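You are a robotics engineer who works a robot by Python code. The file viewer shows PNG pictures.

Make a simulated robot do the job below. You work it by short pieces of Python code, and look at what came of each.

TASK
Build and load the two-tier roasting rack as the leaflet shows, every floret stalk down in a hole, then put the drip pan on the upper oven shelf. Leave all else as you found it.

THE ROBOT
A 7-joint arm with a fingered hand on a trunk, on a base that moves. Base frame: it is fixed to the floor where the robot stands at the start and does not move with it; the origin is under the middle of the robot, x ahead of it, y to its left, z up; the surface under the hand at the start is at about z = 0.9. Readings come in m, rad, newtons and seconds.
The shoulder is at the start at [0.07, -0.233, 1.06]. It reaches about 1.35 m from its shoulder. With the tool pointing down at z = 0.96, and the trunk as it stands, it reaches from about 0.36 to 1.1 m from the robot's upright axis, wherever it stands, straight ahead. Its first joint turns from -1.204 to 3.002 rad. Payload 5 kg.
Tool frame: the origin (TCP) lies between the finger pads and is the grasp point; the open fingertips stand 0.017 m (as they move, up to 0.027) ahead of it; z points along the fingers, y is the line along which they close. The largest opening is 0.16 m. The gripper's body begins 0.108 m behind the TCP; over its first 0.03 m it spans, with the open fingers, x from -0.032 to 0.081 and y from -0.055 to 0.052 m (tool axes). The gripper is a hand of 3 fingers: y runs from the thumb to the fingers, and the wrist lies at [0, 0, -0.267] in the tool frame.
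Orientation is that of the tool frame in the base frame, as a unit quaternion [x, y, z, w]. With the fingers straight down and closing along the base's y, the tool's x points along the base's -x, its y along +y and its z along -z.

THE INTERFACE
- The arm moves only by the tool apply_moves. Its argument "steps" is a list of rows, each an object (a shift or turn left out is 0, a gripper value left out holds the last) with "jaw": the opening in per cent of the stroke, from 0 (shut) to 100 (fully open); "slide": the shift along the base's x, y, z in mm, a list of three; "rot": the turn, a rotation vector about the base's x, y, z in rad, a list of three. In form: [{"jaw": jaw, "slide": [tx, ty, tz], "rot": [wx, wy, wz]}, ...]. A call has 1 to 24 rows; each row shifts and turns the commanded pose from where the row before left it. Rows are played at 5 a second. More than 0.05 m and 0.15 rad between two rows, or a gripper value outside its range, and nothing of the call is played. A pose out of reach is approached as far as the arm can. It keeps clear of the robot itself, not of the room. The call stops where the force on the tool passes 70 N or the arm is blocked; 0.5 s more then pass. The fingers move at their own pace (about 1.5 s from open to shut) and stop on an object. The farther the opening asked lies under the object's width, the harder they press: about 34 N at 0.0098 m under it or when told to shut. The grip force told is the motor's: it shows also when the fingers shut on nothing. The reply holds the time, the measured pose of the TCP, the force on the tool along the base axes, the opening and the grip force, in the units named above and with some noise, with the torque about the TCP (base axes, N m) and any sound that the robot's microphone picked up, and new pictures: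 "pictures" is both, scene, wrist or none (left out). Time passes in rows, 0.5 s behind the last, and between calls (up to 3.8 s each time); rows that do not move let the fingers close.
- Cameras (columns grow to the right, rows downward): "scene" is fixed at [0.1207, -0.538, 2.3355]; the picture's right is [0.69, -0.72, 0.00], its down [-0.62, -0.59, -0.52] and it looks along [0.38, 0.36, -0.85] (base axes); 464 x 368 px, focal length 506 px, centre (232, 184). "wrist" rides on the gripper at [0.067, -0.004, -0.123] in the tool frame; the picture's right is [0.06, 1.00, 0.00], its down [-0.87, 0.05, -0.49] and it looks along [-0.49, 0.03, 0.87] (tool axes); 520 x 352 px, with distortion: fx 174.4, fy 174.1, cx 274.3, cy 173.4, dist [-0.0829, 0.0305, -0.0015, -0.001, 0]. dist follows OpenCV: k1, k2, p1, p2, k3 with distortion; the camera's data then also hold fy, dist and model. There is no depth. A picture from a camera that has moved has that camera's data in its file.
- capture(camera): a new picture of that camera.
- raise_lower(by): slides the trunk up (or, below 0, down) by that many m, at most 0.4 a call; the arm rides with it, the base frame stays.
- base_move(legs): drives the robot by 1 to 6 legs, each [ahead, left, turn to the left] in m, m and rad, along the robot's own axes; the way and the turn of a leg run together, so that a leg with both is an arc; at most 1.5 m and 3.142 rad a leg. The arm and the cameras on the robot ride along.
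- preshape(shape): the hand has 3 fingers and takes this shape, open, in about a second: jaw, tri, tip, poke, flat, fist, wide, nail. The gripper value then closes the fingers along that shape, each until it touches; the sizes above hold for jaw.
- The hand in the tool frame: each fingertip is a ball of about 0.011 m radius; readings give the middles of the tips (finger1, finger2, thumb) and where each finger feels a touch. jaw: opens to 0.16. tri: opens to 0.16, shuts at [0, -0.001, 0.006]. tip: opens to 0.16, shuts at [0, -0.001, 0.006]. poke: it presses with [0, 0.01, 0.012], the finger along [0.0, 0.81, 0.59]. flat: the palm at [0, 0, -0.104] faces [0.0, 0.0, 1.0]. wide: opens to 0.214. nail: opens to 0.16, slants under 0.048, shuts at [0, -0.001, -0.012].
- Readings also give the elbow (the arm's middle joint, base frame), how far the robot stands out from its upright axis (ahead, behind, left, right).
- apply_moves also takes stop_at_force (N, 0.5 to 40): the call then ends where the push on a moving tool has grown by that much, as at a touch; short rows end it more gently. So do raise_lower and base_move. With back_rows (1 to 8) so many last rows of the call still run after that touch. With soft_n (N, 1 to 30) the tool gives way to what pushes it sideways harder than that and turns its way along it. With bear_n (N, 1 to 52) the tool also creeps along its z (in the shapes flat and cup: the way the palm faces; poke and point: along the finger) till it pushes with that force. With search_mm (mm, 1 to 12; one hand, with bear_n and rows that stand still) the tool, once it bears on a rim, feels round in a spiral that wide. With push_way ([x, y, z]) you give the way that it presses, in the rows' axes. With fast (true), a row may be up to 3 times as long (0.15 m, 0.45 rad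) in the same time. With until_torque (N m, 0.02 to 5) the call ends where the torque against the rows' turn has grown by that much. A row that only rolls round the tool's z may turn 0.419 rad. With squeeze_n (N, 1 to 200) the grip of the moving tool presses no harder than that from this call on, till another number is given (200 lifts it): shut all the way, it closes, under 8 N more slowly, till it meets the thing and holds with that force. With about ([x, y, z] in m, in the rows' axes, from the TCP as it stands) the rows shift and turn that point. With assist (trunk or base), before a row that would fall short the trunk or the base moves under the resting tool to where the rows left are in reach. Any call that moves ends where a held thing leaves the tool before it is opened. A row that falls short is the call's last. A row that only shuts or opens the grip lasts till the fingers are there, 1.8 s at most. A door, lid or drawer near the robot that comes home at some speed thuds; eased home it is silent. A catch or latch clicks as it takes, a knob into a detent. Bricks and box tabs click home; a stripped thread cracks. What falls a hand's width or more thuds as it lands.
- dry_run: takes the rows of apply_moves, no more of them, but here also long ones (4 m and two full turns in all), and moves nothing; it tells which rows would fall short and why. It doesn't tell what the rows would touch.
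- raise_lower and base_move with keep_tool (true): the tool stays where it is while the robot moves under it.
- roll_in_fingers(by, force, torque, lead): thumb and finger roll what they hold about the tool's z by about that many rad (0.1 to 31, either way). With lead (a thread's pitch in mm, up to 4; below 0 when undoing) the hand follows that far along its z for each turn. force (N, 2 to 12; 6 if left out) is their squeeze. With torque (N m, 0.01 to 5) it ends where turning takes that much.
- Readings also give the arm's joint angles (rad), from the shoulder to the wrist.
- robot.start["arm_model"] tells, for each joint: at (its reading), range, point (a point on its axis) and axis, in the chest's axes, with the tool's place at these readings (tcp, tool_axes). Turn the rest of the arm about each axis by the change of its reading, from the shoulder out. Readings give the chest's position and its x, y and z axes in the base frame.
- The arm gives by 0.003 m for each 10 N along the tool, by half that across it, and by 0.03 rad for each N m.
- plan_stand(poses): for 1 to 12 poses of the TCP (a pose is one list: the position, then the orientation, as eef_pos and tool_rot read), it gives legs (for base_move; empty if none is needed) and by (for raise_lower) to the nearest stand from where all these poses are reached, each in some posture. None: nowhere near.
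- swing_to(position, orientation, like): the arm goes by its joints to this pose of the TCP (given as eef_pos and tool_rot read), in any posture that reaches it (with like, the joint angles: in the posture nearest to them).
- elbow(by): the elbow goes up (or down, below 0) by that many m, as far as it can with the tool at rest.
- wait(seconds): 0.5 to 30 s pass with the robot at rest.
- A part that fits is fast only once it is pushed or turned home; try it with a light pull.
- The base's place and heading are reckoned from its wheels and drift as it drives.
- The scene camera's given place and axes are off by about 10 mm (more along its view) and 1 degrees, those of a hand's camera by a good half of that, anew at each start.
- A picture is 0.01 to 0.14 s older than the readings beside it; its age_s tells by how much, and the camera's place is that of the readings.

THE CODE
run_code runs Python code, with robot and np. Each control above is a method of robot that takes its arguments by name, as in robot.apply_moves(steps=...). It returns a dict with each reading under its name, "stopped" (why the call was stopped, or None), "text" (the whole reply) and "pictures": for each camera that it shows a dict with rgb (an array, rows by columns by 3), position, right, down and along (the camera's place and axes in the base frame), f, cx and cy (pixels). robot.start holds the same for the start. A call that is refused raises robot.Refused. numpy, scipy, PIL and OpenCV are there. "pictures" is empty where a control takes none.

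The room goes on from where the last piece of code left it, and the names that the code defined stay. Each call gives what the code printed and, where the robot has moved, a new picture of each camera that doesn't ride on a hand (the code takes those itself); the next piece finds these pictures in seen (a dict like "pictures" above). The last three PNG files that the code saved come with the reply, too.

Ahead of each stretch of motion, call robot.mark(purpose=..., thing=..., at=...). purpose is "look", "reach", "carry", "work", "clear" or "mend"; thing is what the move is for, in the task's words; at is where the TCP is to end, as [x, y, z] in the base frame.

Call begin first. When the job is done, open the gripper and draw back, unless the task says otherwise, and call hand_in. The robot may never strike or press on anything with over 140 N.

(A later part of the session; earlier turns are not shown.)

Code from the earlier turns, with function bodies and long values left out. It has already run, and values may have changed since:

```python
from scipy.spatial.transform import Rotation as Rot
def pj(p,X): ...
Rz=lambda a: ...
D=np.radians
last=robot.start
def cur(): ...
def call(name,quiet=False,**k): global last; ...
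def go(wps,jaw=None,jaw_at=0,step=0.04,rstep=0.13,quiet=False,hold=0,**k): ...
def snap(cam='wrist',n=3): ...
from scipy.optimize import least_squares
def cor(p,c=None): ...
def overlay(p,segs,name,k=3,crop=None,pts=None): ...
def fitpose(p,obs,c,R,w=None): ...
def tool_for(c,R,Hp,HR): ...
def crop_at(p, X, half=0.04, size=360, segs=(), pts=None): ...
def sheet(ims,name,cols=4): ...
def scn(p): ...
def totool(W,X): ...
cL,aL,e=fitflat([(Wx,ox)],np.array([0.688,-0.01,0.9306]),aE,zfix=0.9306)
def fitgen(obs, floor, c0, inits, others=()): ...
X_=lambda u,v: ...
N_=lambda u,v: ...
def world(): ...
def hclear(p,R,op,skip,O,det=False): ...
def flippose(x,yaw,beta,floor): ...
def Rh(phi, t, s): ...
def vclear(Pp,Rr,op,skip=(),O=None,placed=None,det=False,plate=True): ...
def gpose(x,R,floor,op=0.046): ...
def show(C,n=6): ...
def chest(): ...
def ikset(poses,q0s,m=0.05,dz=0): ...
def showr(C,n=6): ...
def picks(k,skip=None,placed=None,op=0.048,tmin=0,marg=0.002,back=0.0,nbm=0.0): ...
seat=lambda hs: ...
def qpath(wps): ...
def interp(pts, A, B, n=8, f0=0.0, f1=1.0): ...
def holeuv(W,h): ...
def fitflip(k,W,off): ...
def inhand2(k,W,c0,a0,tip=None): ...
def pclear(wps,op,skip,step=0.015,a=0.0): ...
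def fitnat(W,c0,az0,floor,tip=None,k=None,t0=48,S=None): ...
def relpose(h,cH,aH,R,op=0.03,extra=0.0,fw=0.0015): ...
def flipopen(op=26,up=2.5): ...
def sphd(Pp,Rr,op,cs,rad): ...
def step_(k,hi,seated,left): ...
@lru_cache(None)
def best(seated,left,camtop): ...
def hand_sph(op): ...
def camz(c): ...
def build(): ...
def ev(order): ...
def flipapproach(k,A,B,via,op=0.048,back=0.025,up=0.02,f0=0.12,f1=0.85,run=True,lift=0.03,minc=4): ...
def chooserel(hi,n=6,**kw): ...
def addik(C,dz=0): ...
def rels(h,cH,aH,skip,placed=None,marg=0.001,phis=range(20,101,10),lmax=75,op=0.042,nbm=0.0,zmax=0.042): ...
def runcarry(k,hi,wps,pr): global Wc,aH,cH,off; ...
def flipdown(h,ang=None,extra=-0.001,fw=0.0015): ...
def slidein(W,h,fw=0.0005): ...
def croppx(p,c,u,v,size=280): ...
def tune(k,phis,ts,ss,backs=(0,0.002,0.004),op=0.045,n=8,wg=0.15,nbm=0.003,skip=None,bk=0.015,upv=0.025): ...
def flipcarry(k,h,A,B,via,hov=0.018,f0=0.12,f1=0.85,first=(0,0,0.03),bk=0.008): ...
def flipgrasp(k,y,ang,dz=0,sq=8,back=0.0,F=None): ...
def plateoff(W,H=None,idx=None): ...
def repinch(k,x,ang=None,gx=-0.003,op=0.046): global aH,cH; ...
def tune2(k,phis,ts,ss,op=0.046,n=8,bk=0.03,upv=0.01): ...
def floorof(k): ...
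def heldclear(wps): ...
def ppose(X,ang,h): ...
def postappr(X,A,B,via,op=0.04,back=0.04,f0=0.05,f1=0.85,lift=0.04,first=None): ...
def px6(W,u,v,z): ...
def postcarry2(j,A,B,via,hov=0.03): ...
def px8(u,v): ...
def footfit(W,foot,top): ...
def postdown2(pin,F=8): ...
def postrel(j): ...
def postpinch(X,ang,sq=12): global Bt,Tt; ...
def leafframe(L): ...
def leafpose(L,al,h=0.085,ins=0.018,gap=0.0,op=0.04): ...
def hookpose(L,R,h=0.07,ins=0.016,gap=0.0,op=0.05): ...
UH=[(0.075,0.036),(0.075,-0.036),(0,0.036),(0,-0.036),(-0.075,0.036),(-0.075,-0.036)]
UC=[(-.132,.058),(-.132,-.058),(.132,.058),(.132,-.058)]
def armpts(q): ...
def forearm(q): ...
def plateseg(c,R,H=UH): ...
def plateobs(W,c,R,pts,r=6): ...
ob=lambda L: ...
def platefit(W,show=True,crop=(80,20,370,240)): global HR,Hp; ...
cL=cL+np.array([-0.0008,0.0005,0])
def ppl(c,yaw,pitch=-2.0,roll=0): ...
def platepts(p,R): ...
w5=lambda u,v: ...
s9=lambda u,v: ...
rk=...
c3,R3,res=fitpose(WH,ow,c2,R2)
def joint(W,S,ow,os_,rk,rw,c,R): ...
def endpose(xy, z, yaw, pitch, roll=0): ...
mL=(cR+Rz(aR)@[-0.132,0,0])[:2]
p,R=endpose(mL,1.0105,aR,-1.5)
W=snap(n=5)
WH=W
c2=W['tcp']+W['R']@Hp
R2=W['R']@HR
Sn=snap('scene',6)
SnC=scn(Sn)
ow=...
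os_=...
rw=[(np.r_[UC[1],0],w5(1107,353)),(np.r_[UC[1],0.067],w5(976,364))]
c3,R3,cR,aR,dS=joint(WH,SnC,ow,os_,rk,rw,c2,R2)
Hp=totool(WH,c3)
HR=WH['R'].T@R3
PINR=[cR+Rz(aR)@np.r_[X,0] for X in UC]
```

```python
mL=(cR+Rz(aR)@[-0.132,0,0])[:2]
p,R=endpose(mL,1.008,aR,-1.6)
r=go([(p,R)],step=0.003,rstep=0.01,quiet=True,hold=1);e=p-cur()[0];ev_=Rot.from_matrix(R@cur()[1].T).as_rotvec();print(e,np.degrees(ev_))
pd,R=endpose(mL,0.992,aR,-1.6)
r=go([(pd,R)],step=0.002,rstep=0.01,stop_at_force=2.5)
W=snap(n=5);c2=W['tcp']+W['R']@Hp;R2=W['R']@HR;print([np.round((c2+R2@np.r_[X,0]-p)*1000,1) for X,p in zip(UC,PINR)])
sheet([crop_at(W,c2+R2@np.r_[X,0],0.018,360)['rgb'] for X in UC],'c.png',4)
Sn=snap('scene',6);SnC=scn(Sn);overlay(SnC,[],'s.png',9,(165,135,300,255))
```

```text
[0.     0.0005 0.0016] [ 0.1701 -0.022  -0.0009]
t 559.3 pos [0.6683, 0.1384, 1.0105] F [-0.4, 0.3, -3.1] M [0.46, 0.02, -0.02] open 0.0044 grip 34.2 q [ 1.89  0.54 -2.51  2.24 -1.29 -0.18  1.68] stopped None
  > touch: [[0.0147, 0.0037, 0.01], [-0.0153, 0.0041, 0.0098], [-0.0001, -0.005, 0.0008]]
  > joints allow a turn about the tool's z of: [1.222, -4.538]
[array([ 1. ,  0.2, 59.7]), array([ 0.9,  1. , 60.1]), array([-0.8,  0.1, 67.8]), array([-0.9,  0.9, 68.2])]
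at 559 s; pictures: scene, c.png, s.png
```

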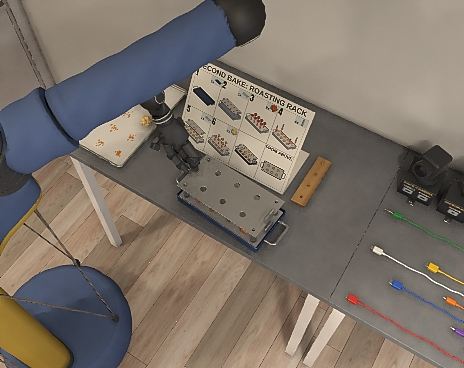

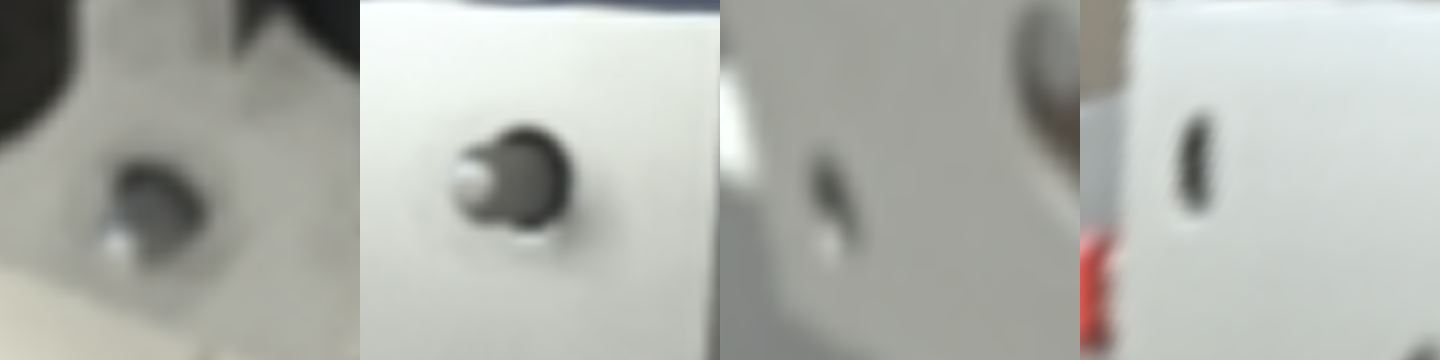

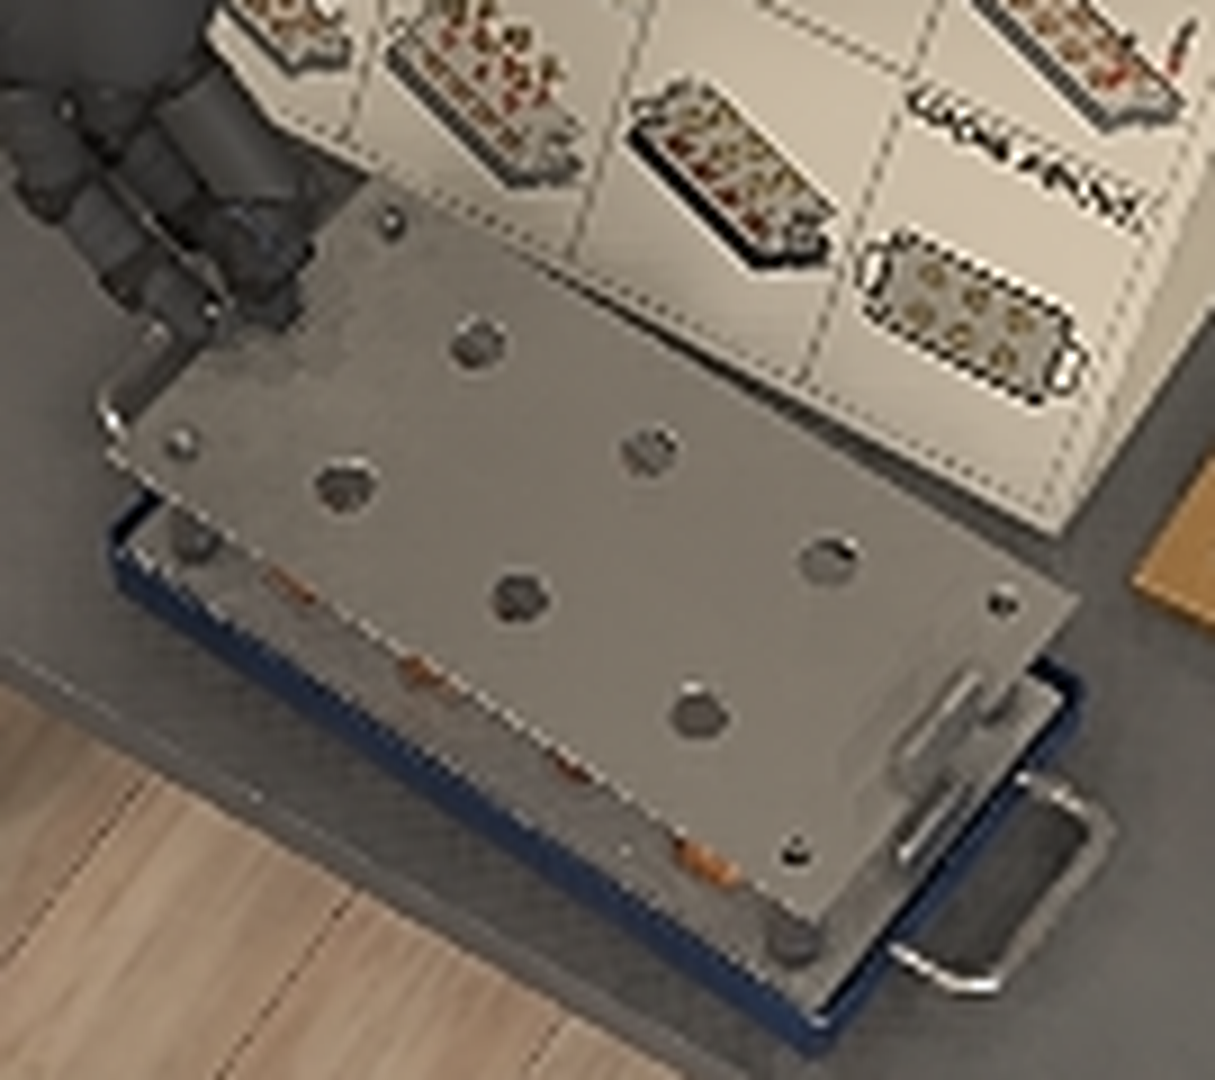

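```python
import inspect
W=snap('wrist',4)
c,R=platefit(W)
S=snap('scene',4)
from PIL import Image
Image.fromarray(np.clip(S['rgb'],0,255).astype('uint8')).resize((464*2,368*2),Image.LANCZOS).save('s.png')
Image.fromarray(np.clip(W['rgb'],0,255).astype('uint8')).resize((520*2,352*2),Image.LANCZOS).save('w2.png')
for X in UC: print(np.round(c+R@np.r_[X,0],4))
print(last['text'])
```

```text
plate [ 0.6842 -0.0102  1.0002] yaw,pitch,roll [-84.12  -2.79  -0.07] n 8 res 1.3
[0.7284 0.1269 0.9937]
[0.613  0.115  0.9938]
[ 0.7554 -0.1354  1.0065]
[ 0.64   -0.1473  1.0067]
time_s: 559.3
eef_pos: [0.6683, 0.1384, 1.0105]
tool_rot: [-0.053, 0.968, -0.244, 0.014]
wrist_force: [-0.4, 0.3, -3.1]
moment: [0.46, 0.02, -0.02]
opening: 0.0044
grip_force: 34.2
shape: tip
fingertips: [[0.0148, 0.0103, 0.0052], [-0.0144, 0.01, 0.0052], [0.0001, -0.0116, 0.0042]]
touch: [[0.0147, 0.0037, 0.01], [-0.0153, 0.0041, 0.0098], [-0.0001, -0.005, 0.0008]]
joint angles: [1.892, 0.543, -2.51, 2.244, -1.292, -0.185, 1.682]
elbow: [0.7199, 0.0172, 1.6308]
joints allow a turn about the tool's z of: [1.222, -4.538]
trunk travel left (down, up): [-0.896, 0.044]
robot x, y, heading: [0.0781, 0.403, 0.209]
stands out: [0.641, 0.28, 0.28, 0.608]
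chest position: [0.0883, 0.3963, 1.5043]
chest axes: [[0.9786, 0.2058, -0.0044], [-0.2058, 0.9786, 0.004], [0.0051, -0.003, 1.0]]
at 559 s; pictures: w.png, s.png, w2.png
```

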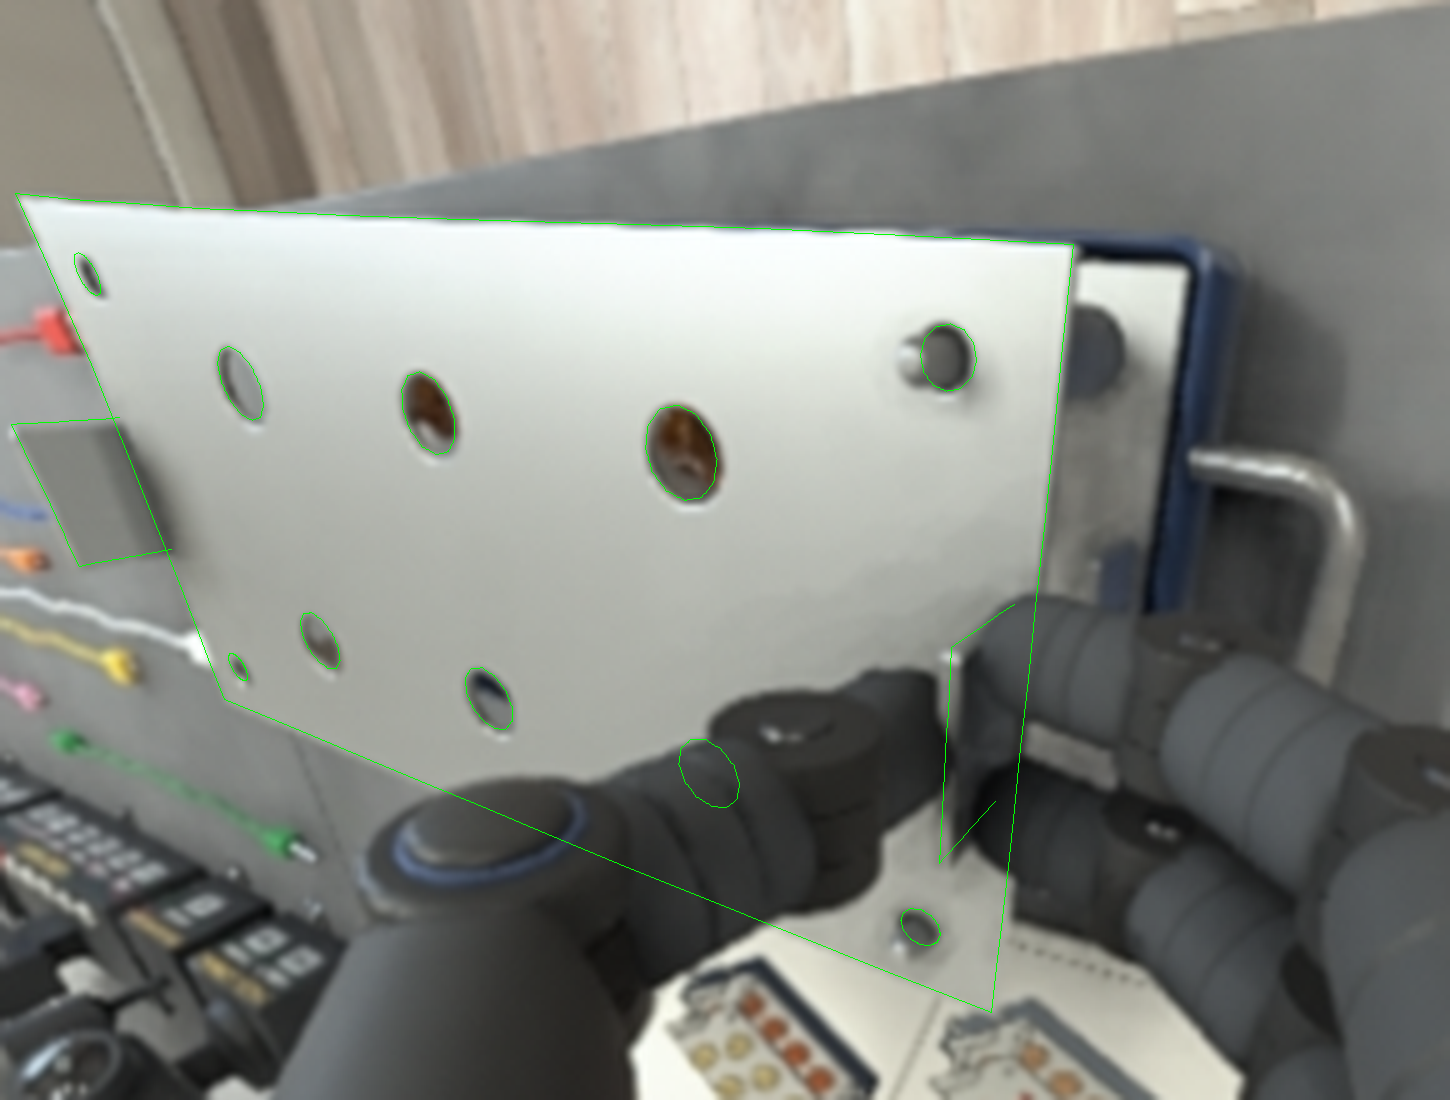

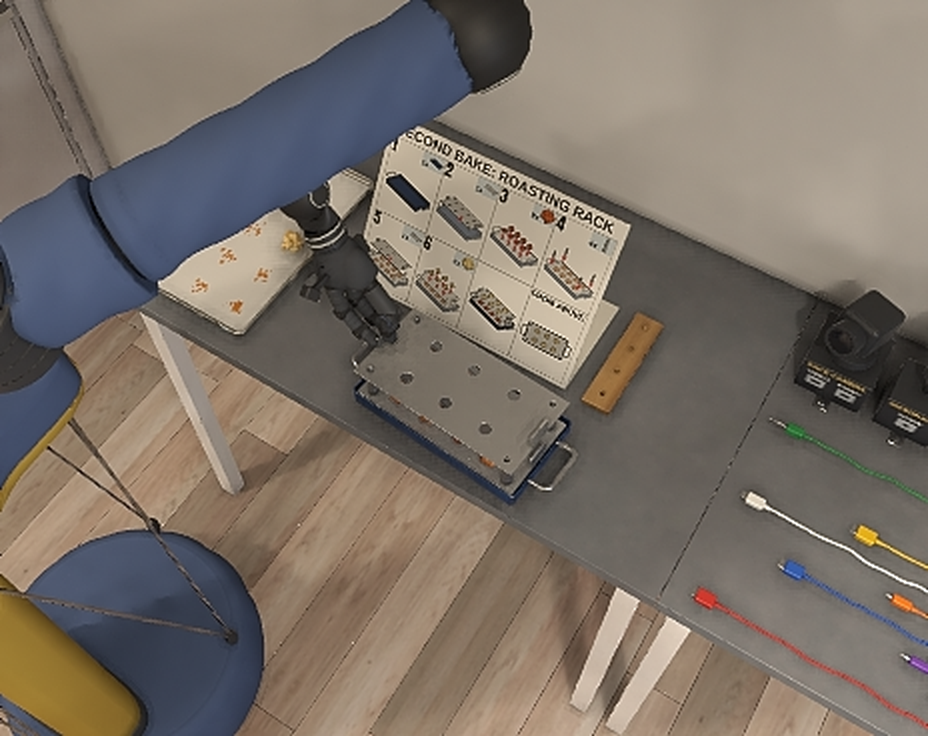

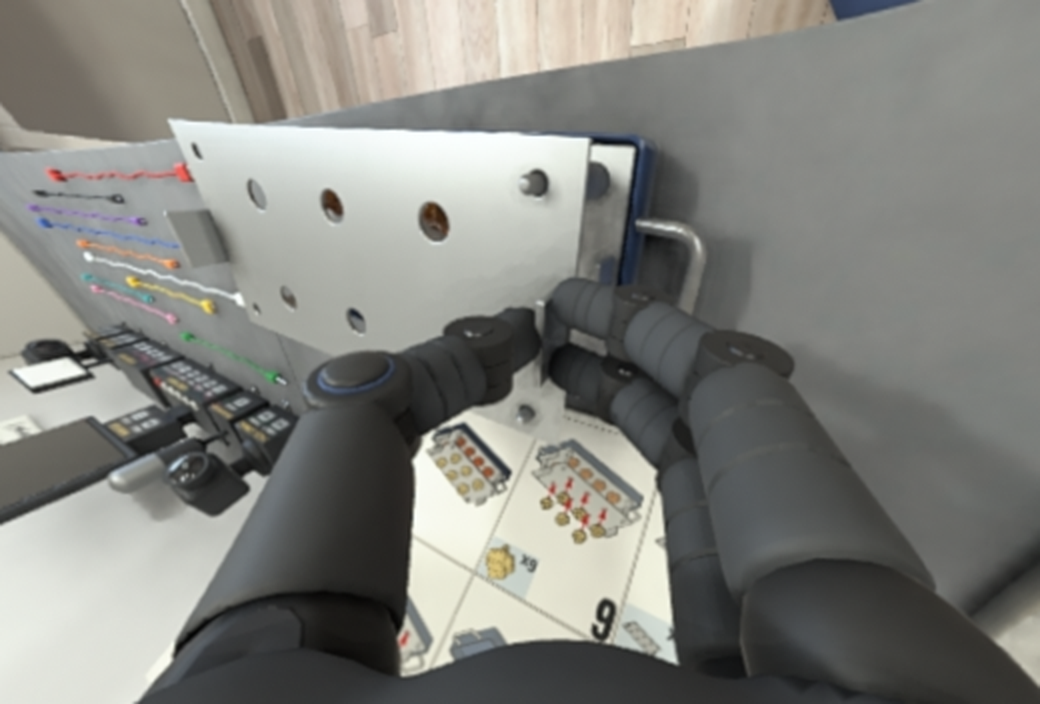

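```python
Hp=np.array([-0.0007,-0.1248,0.0853]);HR=Rot.from_matrix(np.array([[0.0005,-1,-0.0044],[-0.8946,0.0015,-0.4468],[0.4468,0.0042,-0.8946]])).as_matrix()
c=W['tcp']+W['R']@Hp;R=W['R']@HR
print(c,np.degrees(Rot.from_matrix(R).as_euler('ZYX')))
for X in UC: print(np.round(c+R@np.r_[X,0],4))
overlay(W,plateseg(c,R),'w.png',5,(80,20,370,240))
p,Rt=endpose(mL,0.992,aR,0.0);print(p,np.degrees(Rot.from_matrix(Rt@cur()[1].T).as_rotvec()))
```

```text
[ 0.6855 -0.0109  0.9946] [-83.7461  -1.7597  -0.1809]
[0.7288 0.1265 0.9903]
[0.6134 0.1139 0.9907]
[ 0.7575 -0.1358  0.9984]
[ 0.6422 -0.1484  0.9988]
[0.6673 0.1372 1.0125] [1.7689 0.0178 0.3855]
at 559 s; pictures: w.png
```

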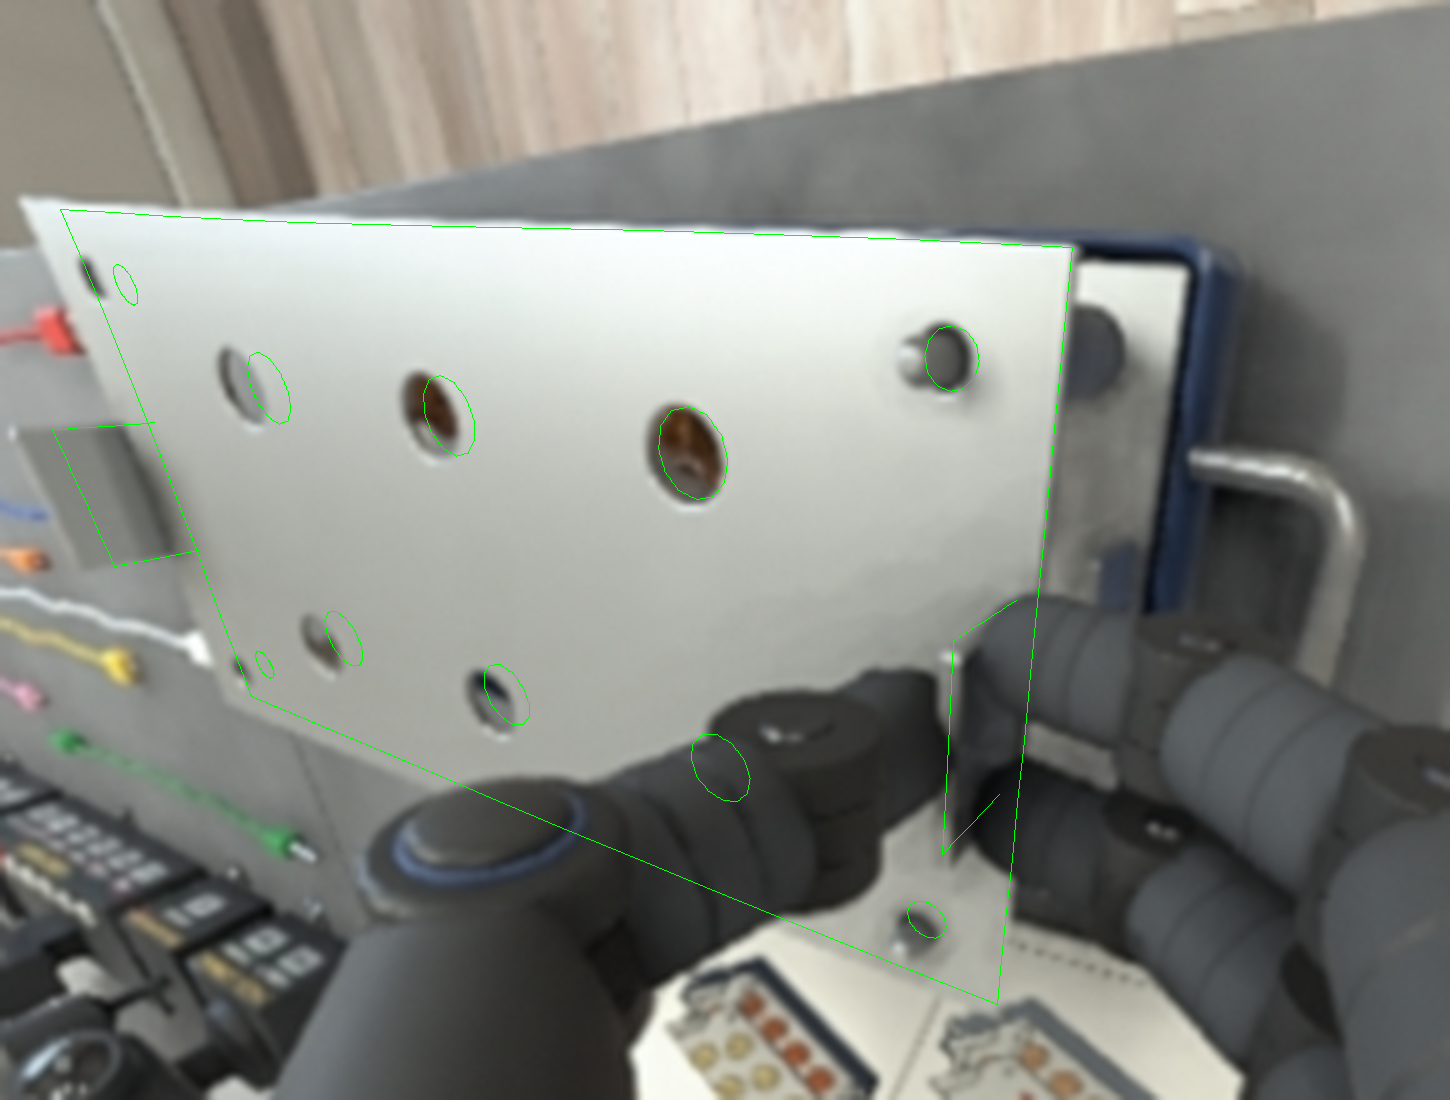

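```python
W=snap('wrist',12);S=snap('scene',16)
c,R=platefit(W,show=False);c,R=platefit(W,show=False)
for X in UC: print(np.round(c+R@np.r_[X,0],4))
pinseg=[[np.r_[p[:2],0.988],np.r_[p[:2],1.003]] for p in PINR]+[[np.r_[p[:2],0.931],np.r_[p[:2],0.988]] for p in PINR]
a=overlay(W,[],None,16,(85,60,145,170))
b=overlay(W,pinseg,None,16,(85,60,145,170))
Image.fromarray(np.hstack([a,b])).resize((1200,1100)).save('w.png')
overlay(S,[],'s.png',12,(170,150,295,260))
overlay(scn(S),pinseg+plateseg(c,R),'s2.png',12,(170,150,295,260))
```

```text
plate [ 0.6842 -0.0102  1.0002] yaw,pitch,roll [-84.12  -2.78  -0.08] n 8 res 1.3
plate [ 0.6842 -0.0102  1.0002] yaw,pitch,roll [-84.12  -2.78  -0.08] n 8 res 1.3
[0.7284 0.1269 0.9937]
[0.613  0.115  0.9939]
[ 0.7554 -0.1354  1.0065]
[ 0.64   -0.1473  1.0067]
at 559 s; pictures: w.png, s.png, s2.png
```

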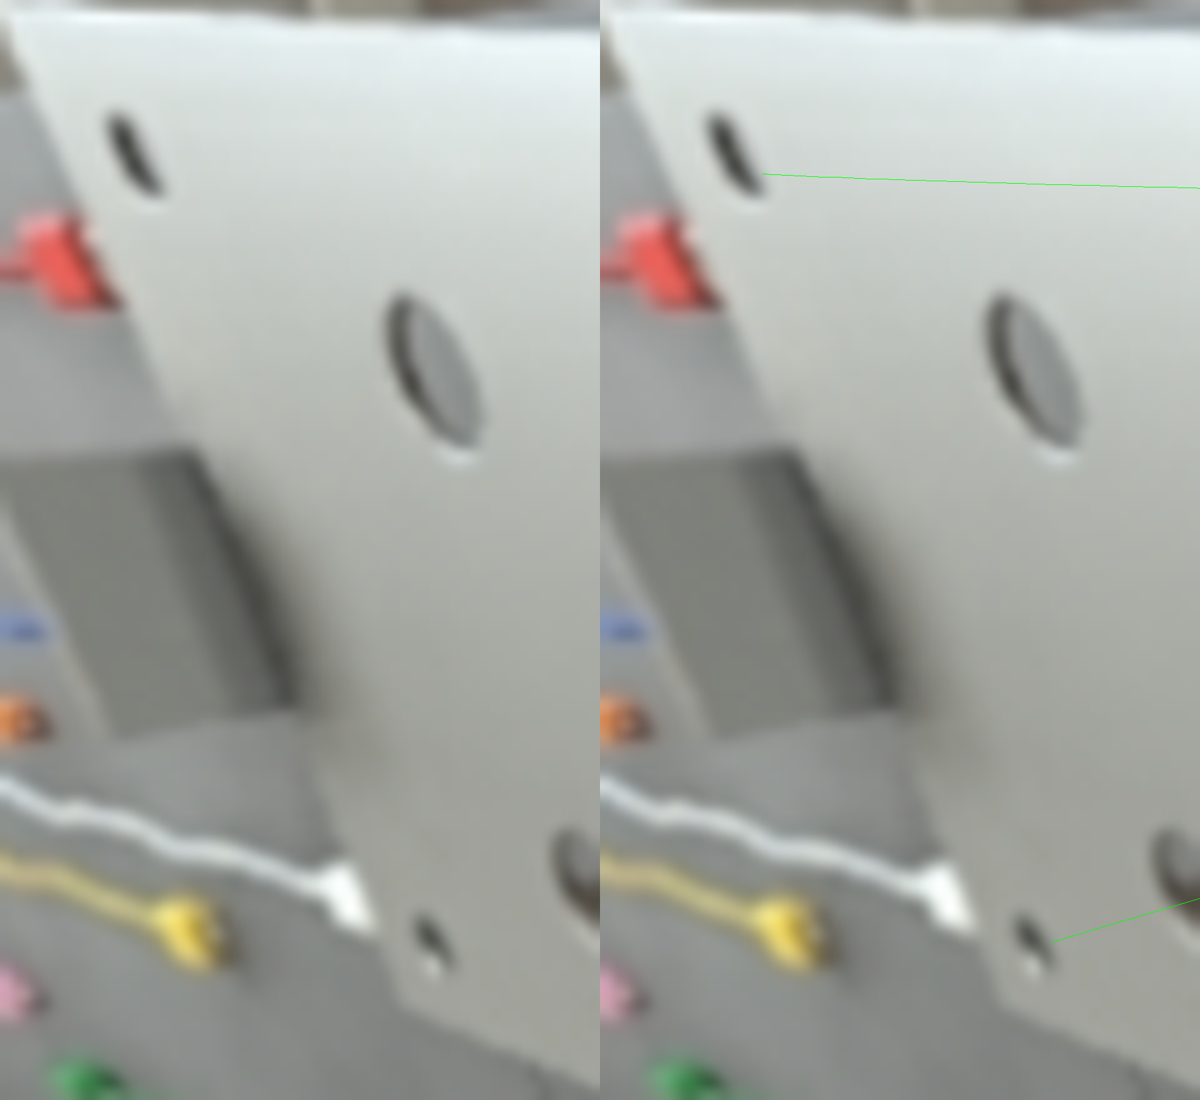

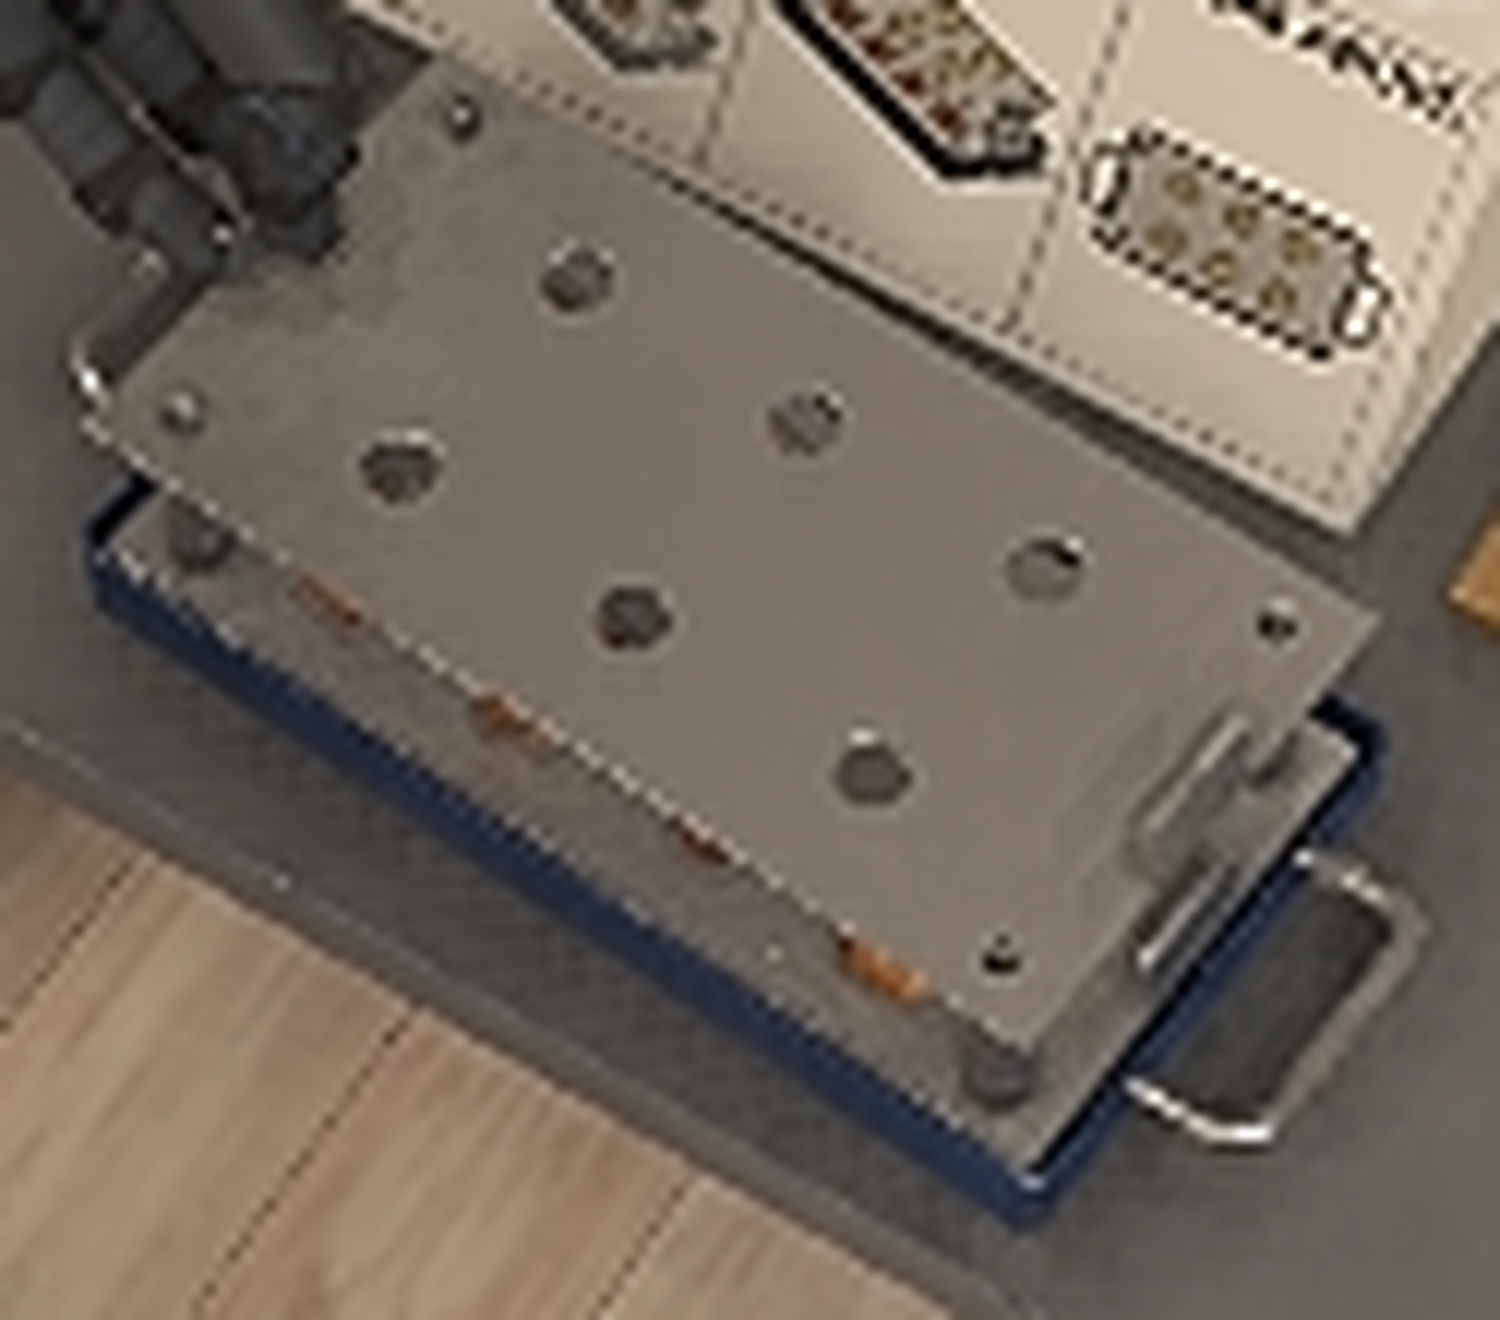

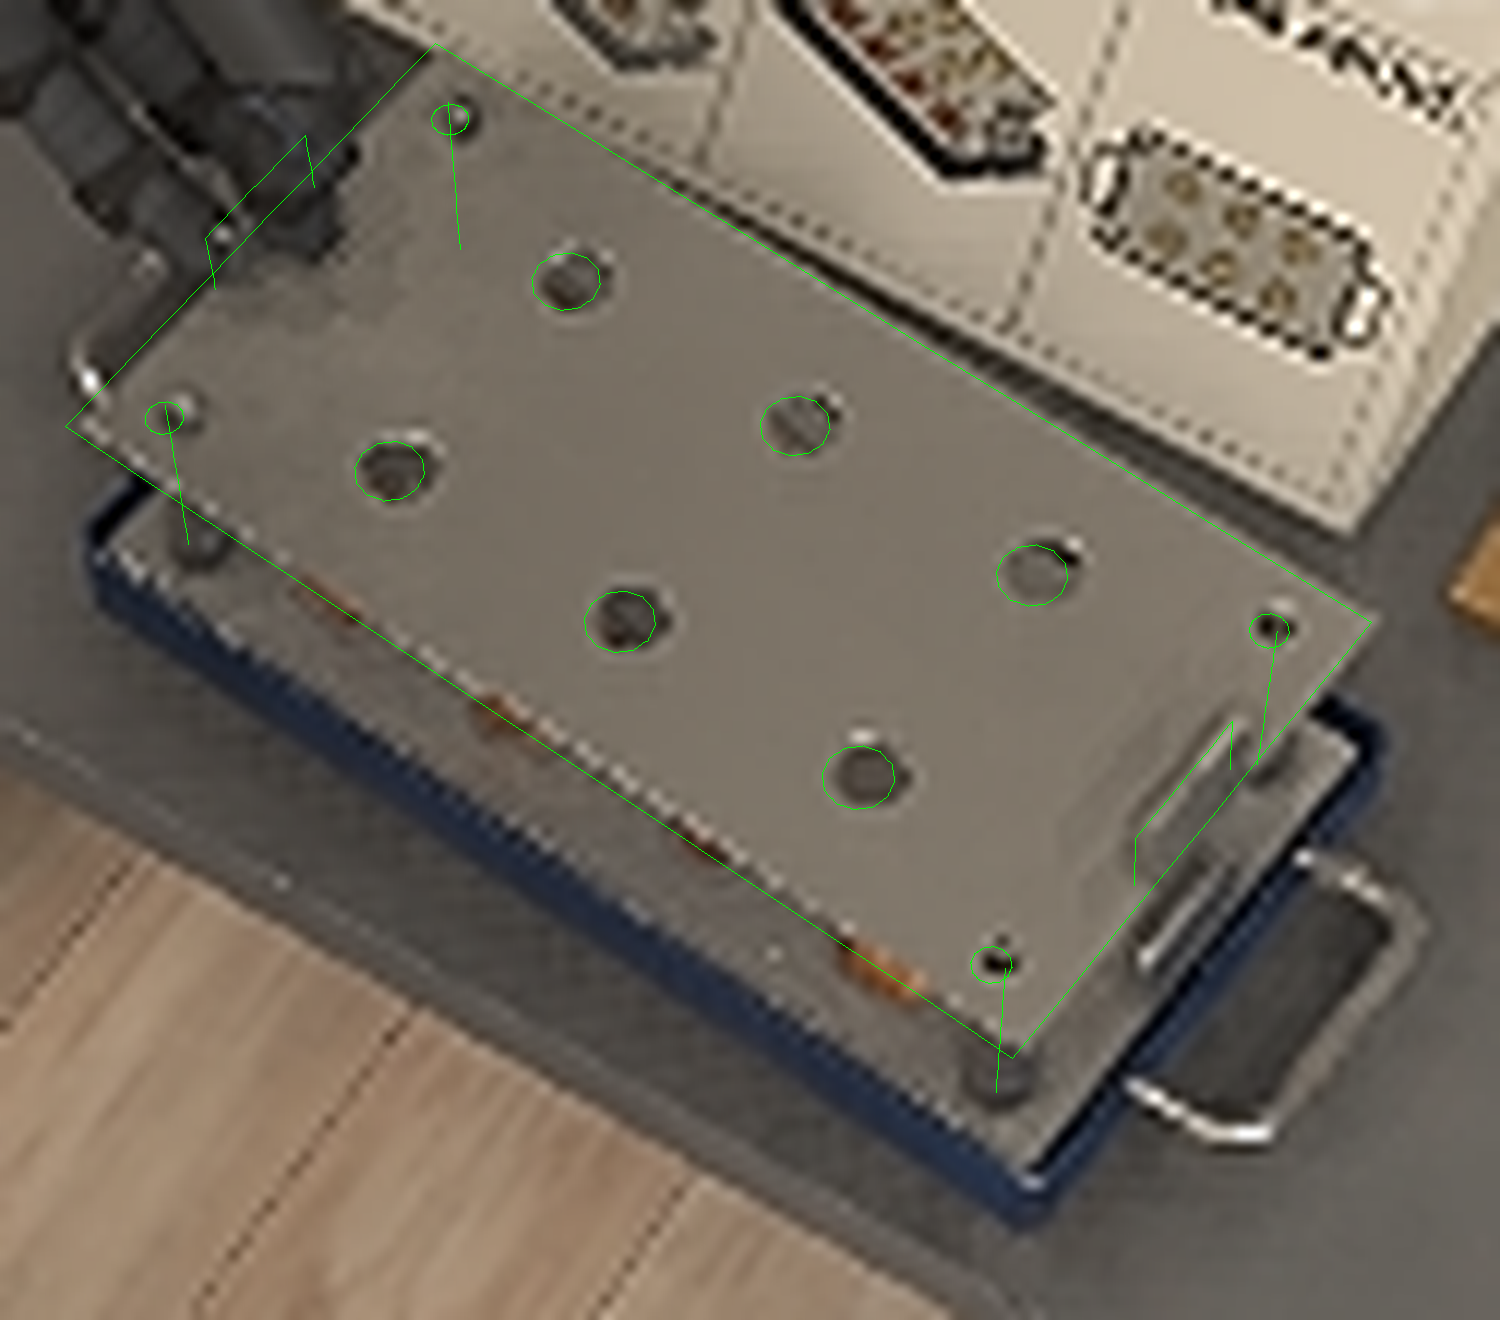

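```python
mid=(c+R@np.r_[UC[0],0]+c+R@np.r_[UC[1],0])/2;print(mid)
p,Rt=endpose(mid[:2],mid[2],D(-83.7),-0.6)
robot.mark(purpose='carry',thing='upper plate',at=list(p))
r=go([(p,Rt)],step=0.004,rstep=0.009,hold=2)
W=snap('wrist',6);c,R=platefit(W,crop=(60,20,350,240))
for X in UC: print(np.round(c+R@np.r_[X,0],4))
S=snap('scene',8);overlay(S,[],'s.png',10,(170,150,295,260))
```

```text
[0.6707 0.1209 0.9938]
t 561.0 pos [0.6671, 0.1381, 1.0124] F [-0.5, -0.9, -4.3] M [0.47, 0.04, 0.05] open 0.0041 grip 33.8 q [ 1.9   0.58 -2.51  2.26 -1.27 -0.21  1.65] stopped None
  > mean force: [0.28, 0.0, -3.17]
  > touch: [[0.0151, 0.0054, 0.011], [-0.0147, 0.0054, 0.0106], [0.0005, -0.0051, 0.0003]]
  > joints allow a turn about the tool's z of: [1.396, -4.538]
plate [ 0.6841 -0.0093  0.9942] yaw,pitch,roll [-83.33   0.5    0.49] n 8 res 1.1
[0.7264 0.1285 0.9958]
[0.6112 0.115  0.9948]
[ 0.7571 -0.1337  0.9935]
[ 0.6419 -0.1472  0.9925]
at 561 s; pictures: scene, w.png, s.png
```

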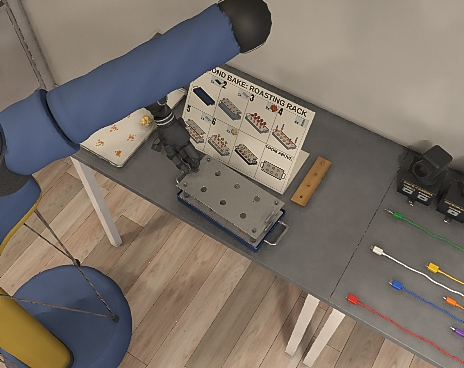

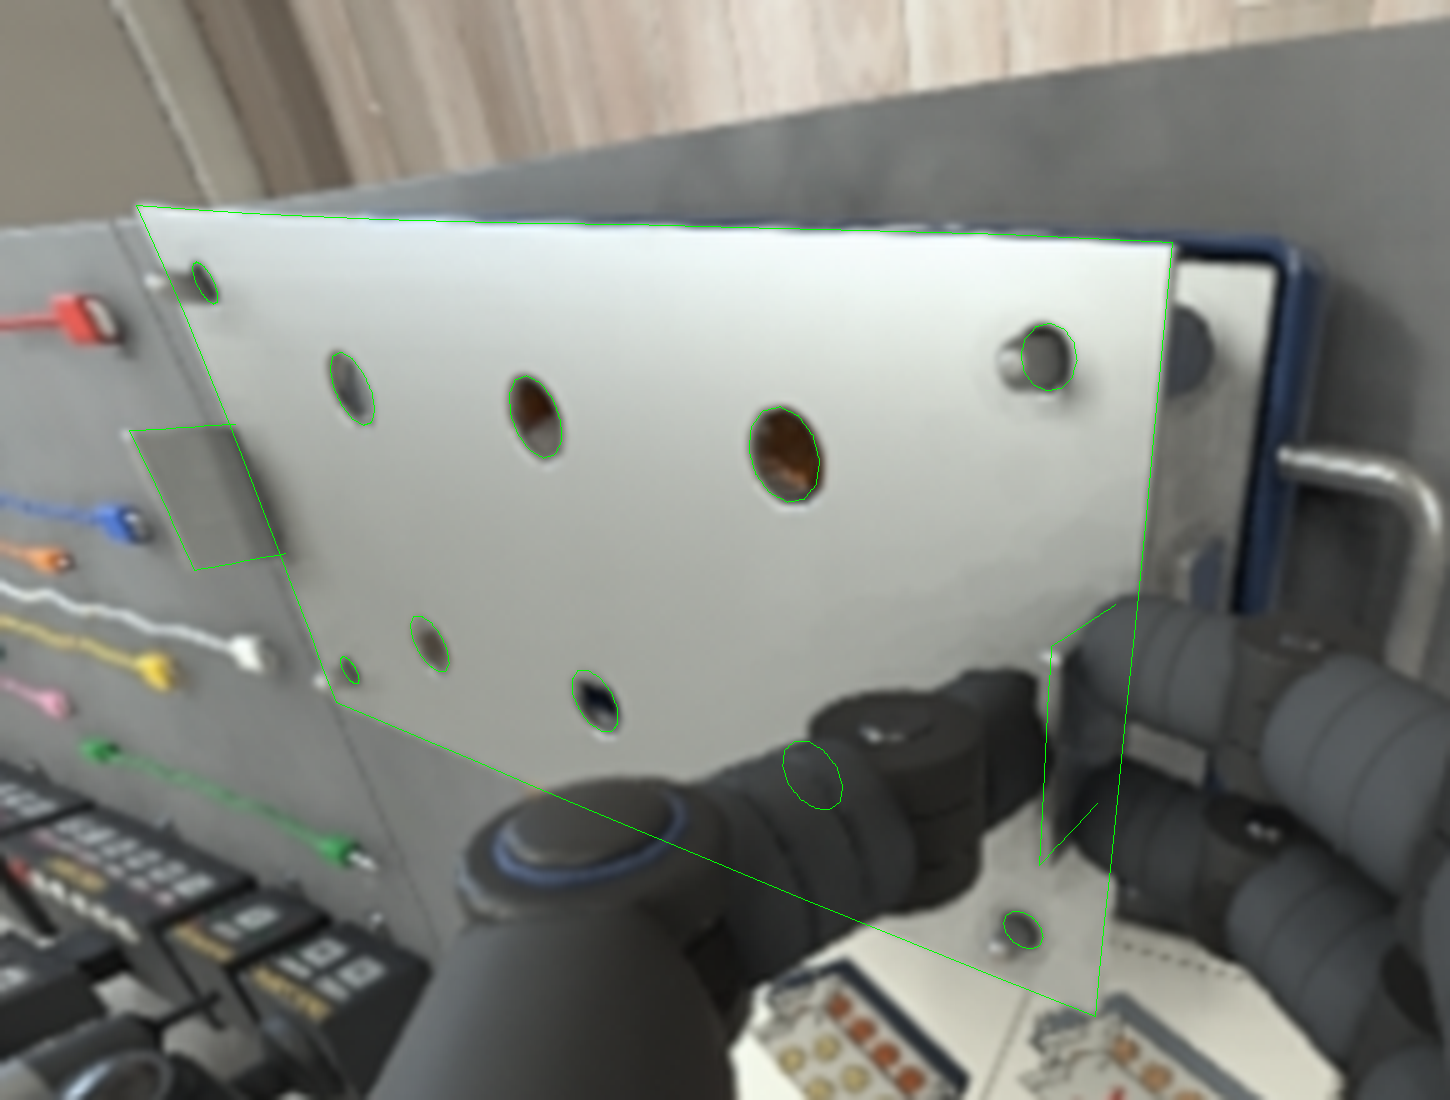

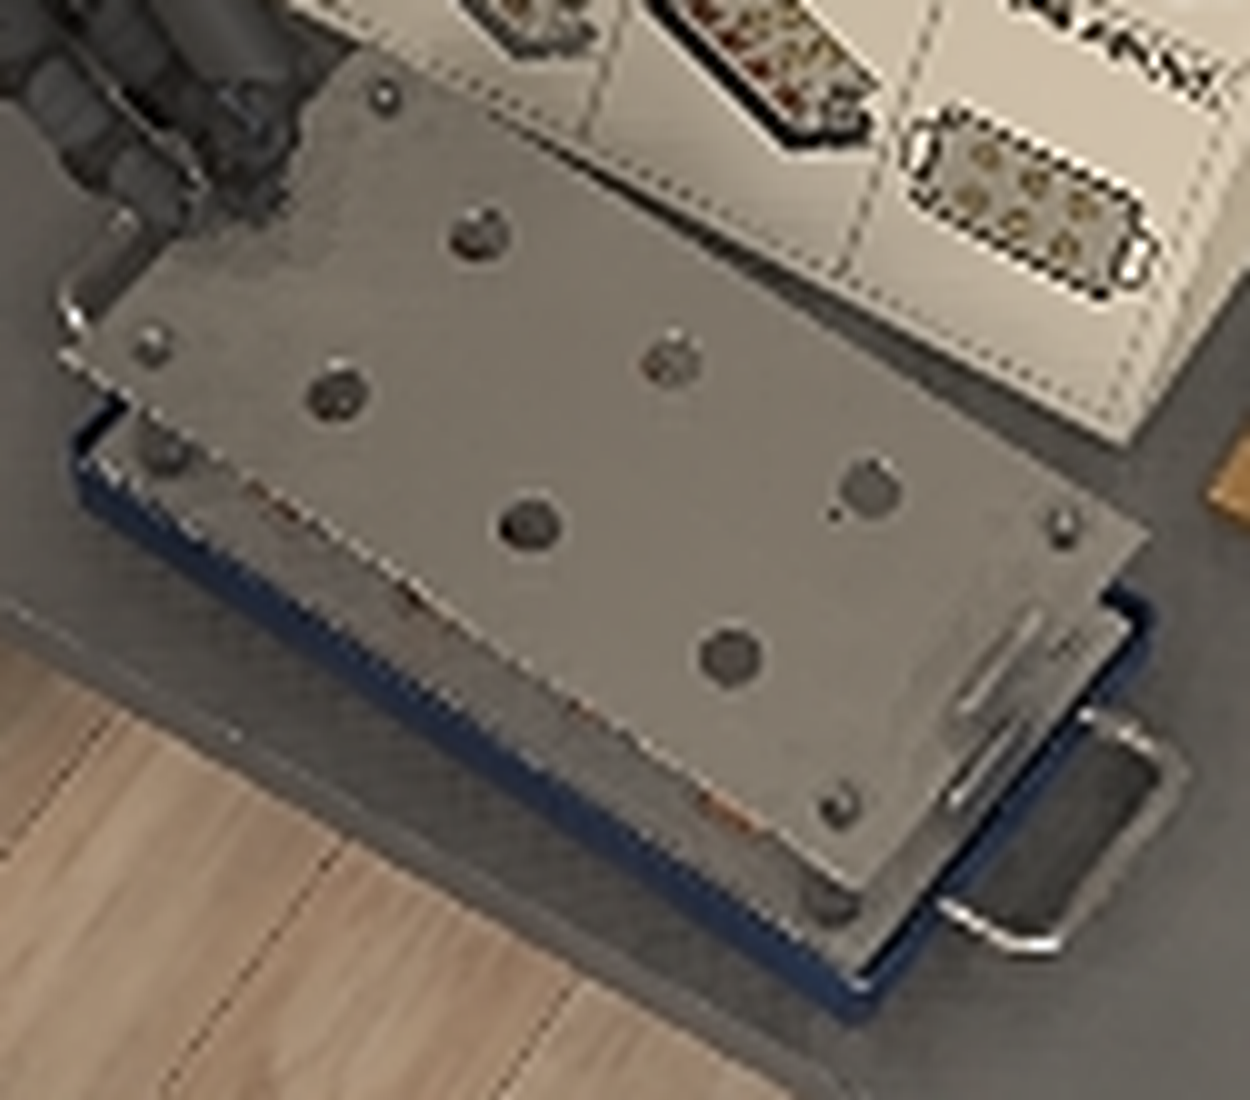

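```python
p0,R0=cur()
robot.mark(purpose='carry',thing='upper plate',at=list(p0-[0,0,0.005]))
r=call('apply_moves',steps=[{'slide':[0,0,-1.5]}]*5+[{'slide':[0,0,0]}]*2,stop_at_force=3)
W=snap('wrist',6);c,R=platefit(W,crop=(60,20,350,240))
for X in UC: print(np.round(c+R@np.r_[X,0],4))
```

```text
t 562.2 pos [0.667, 0.1378, 1.0111] F [-0.1, -0.3, -2.0] M [0.48, 0.04, 0.04] open 0.0047 grip 34.0 q [ 1.9   0.58 -2.51  2.26 -1.27 -0.21  1.65] stopped stopped in row 3: the force on the tool changed by as much as was asked; the commanded pose now lies on the row's line, as far along as the tool got
  > touch: [[0.0152, 0.0053, 0.0111], [-0.0149, 0.005, 0.0115], [-0.0003, -0.005, 0.0]]
  > joints allow a turn about the tool's z of: [1.396, -4.538]
  > stopped in row 3: the force on the tool changed by as much as was asked; the commanded pose now lies on the row's line, as far along as the tool got
plate [ 0.6844 -0.0108  0.9926] yaw,pitch,roll [-83.24  -0.05   0.53] n 8 res 1.3
[0.7264 0.1271 0.993 ]
[0.6112 0.1134 0.9919]
[ 0.7575 -0.1351  0.9932]
[ 0.6423 -0.1487  0.9921]
at 562 s; pictures: scene, w.png
```

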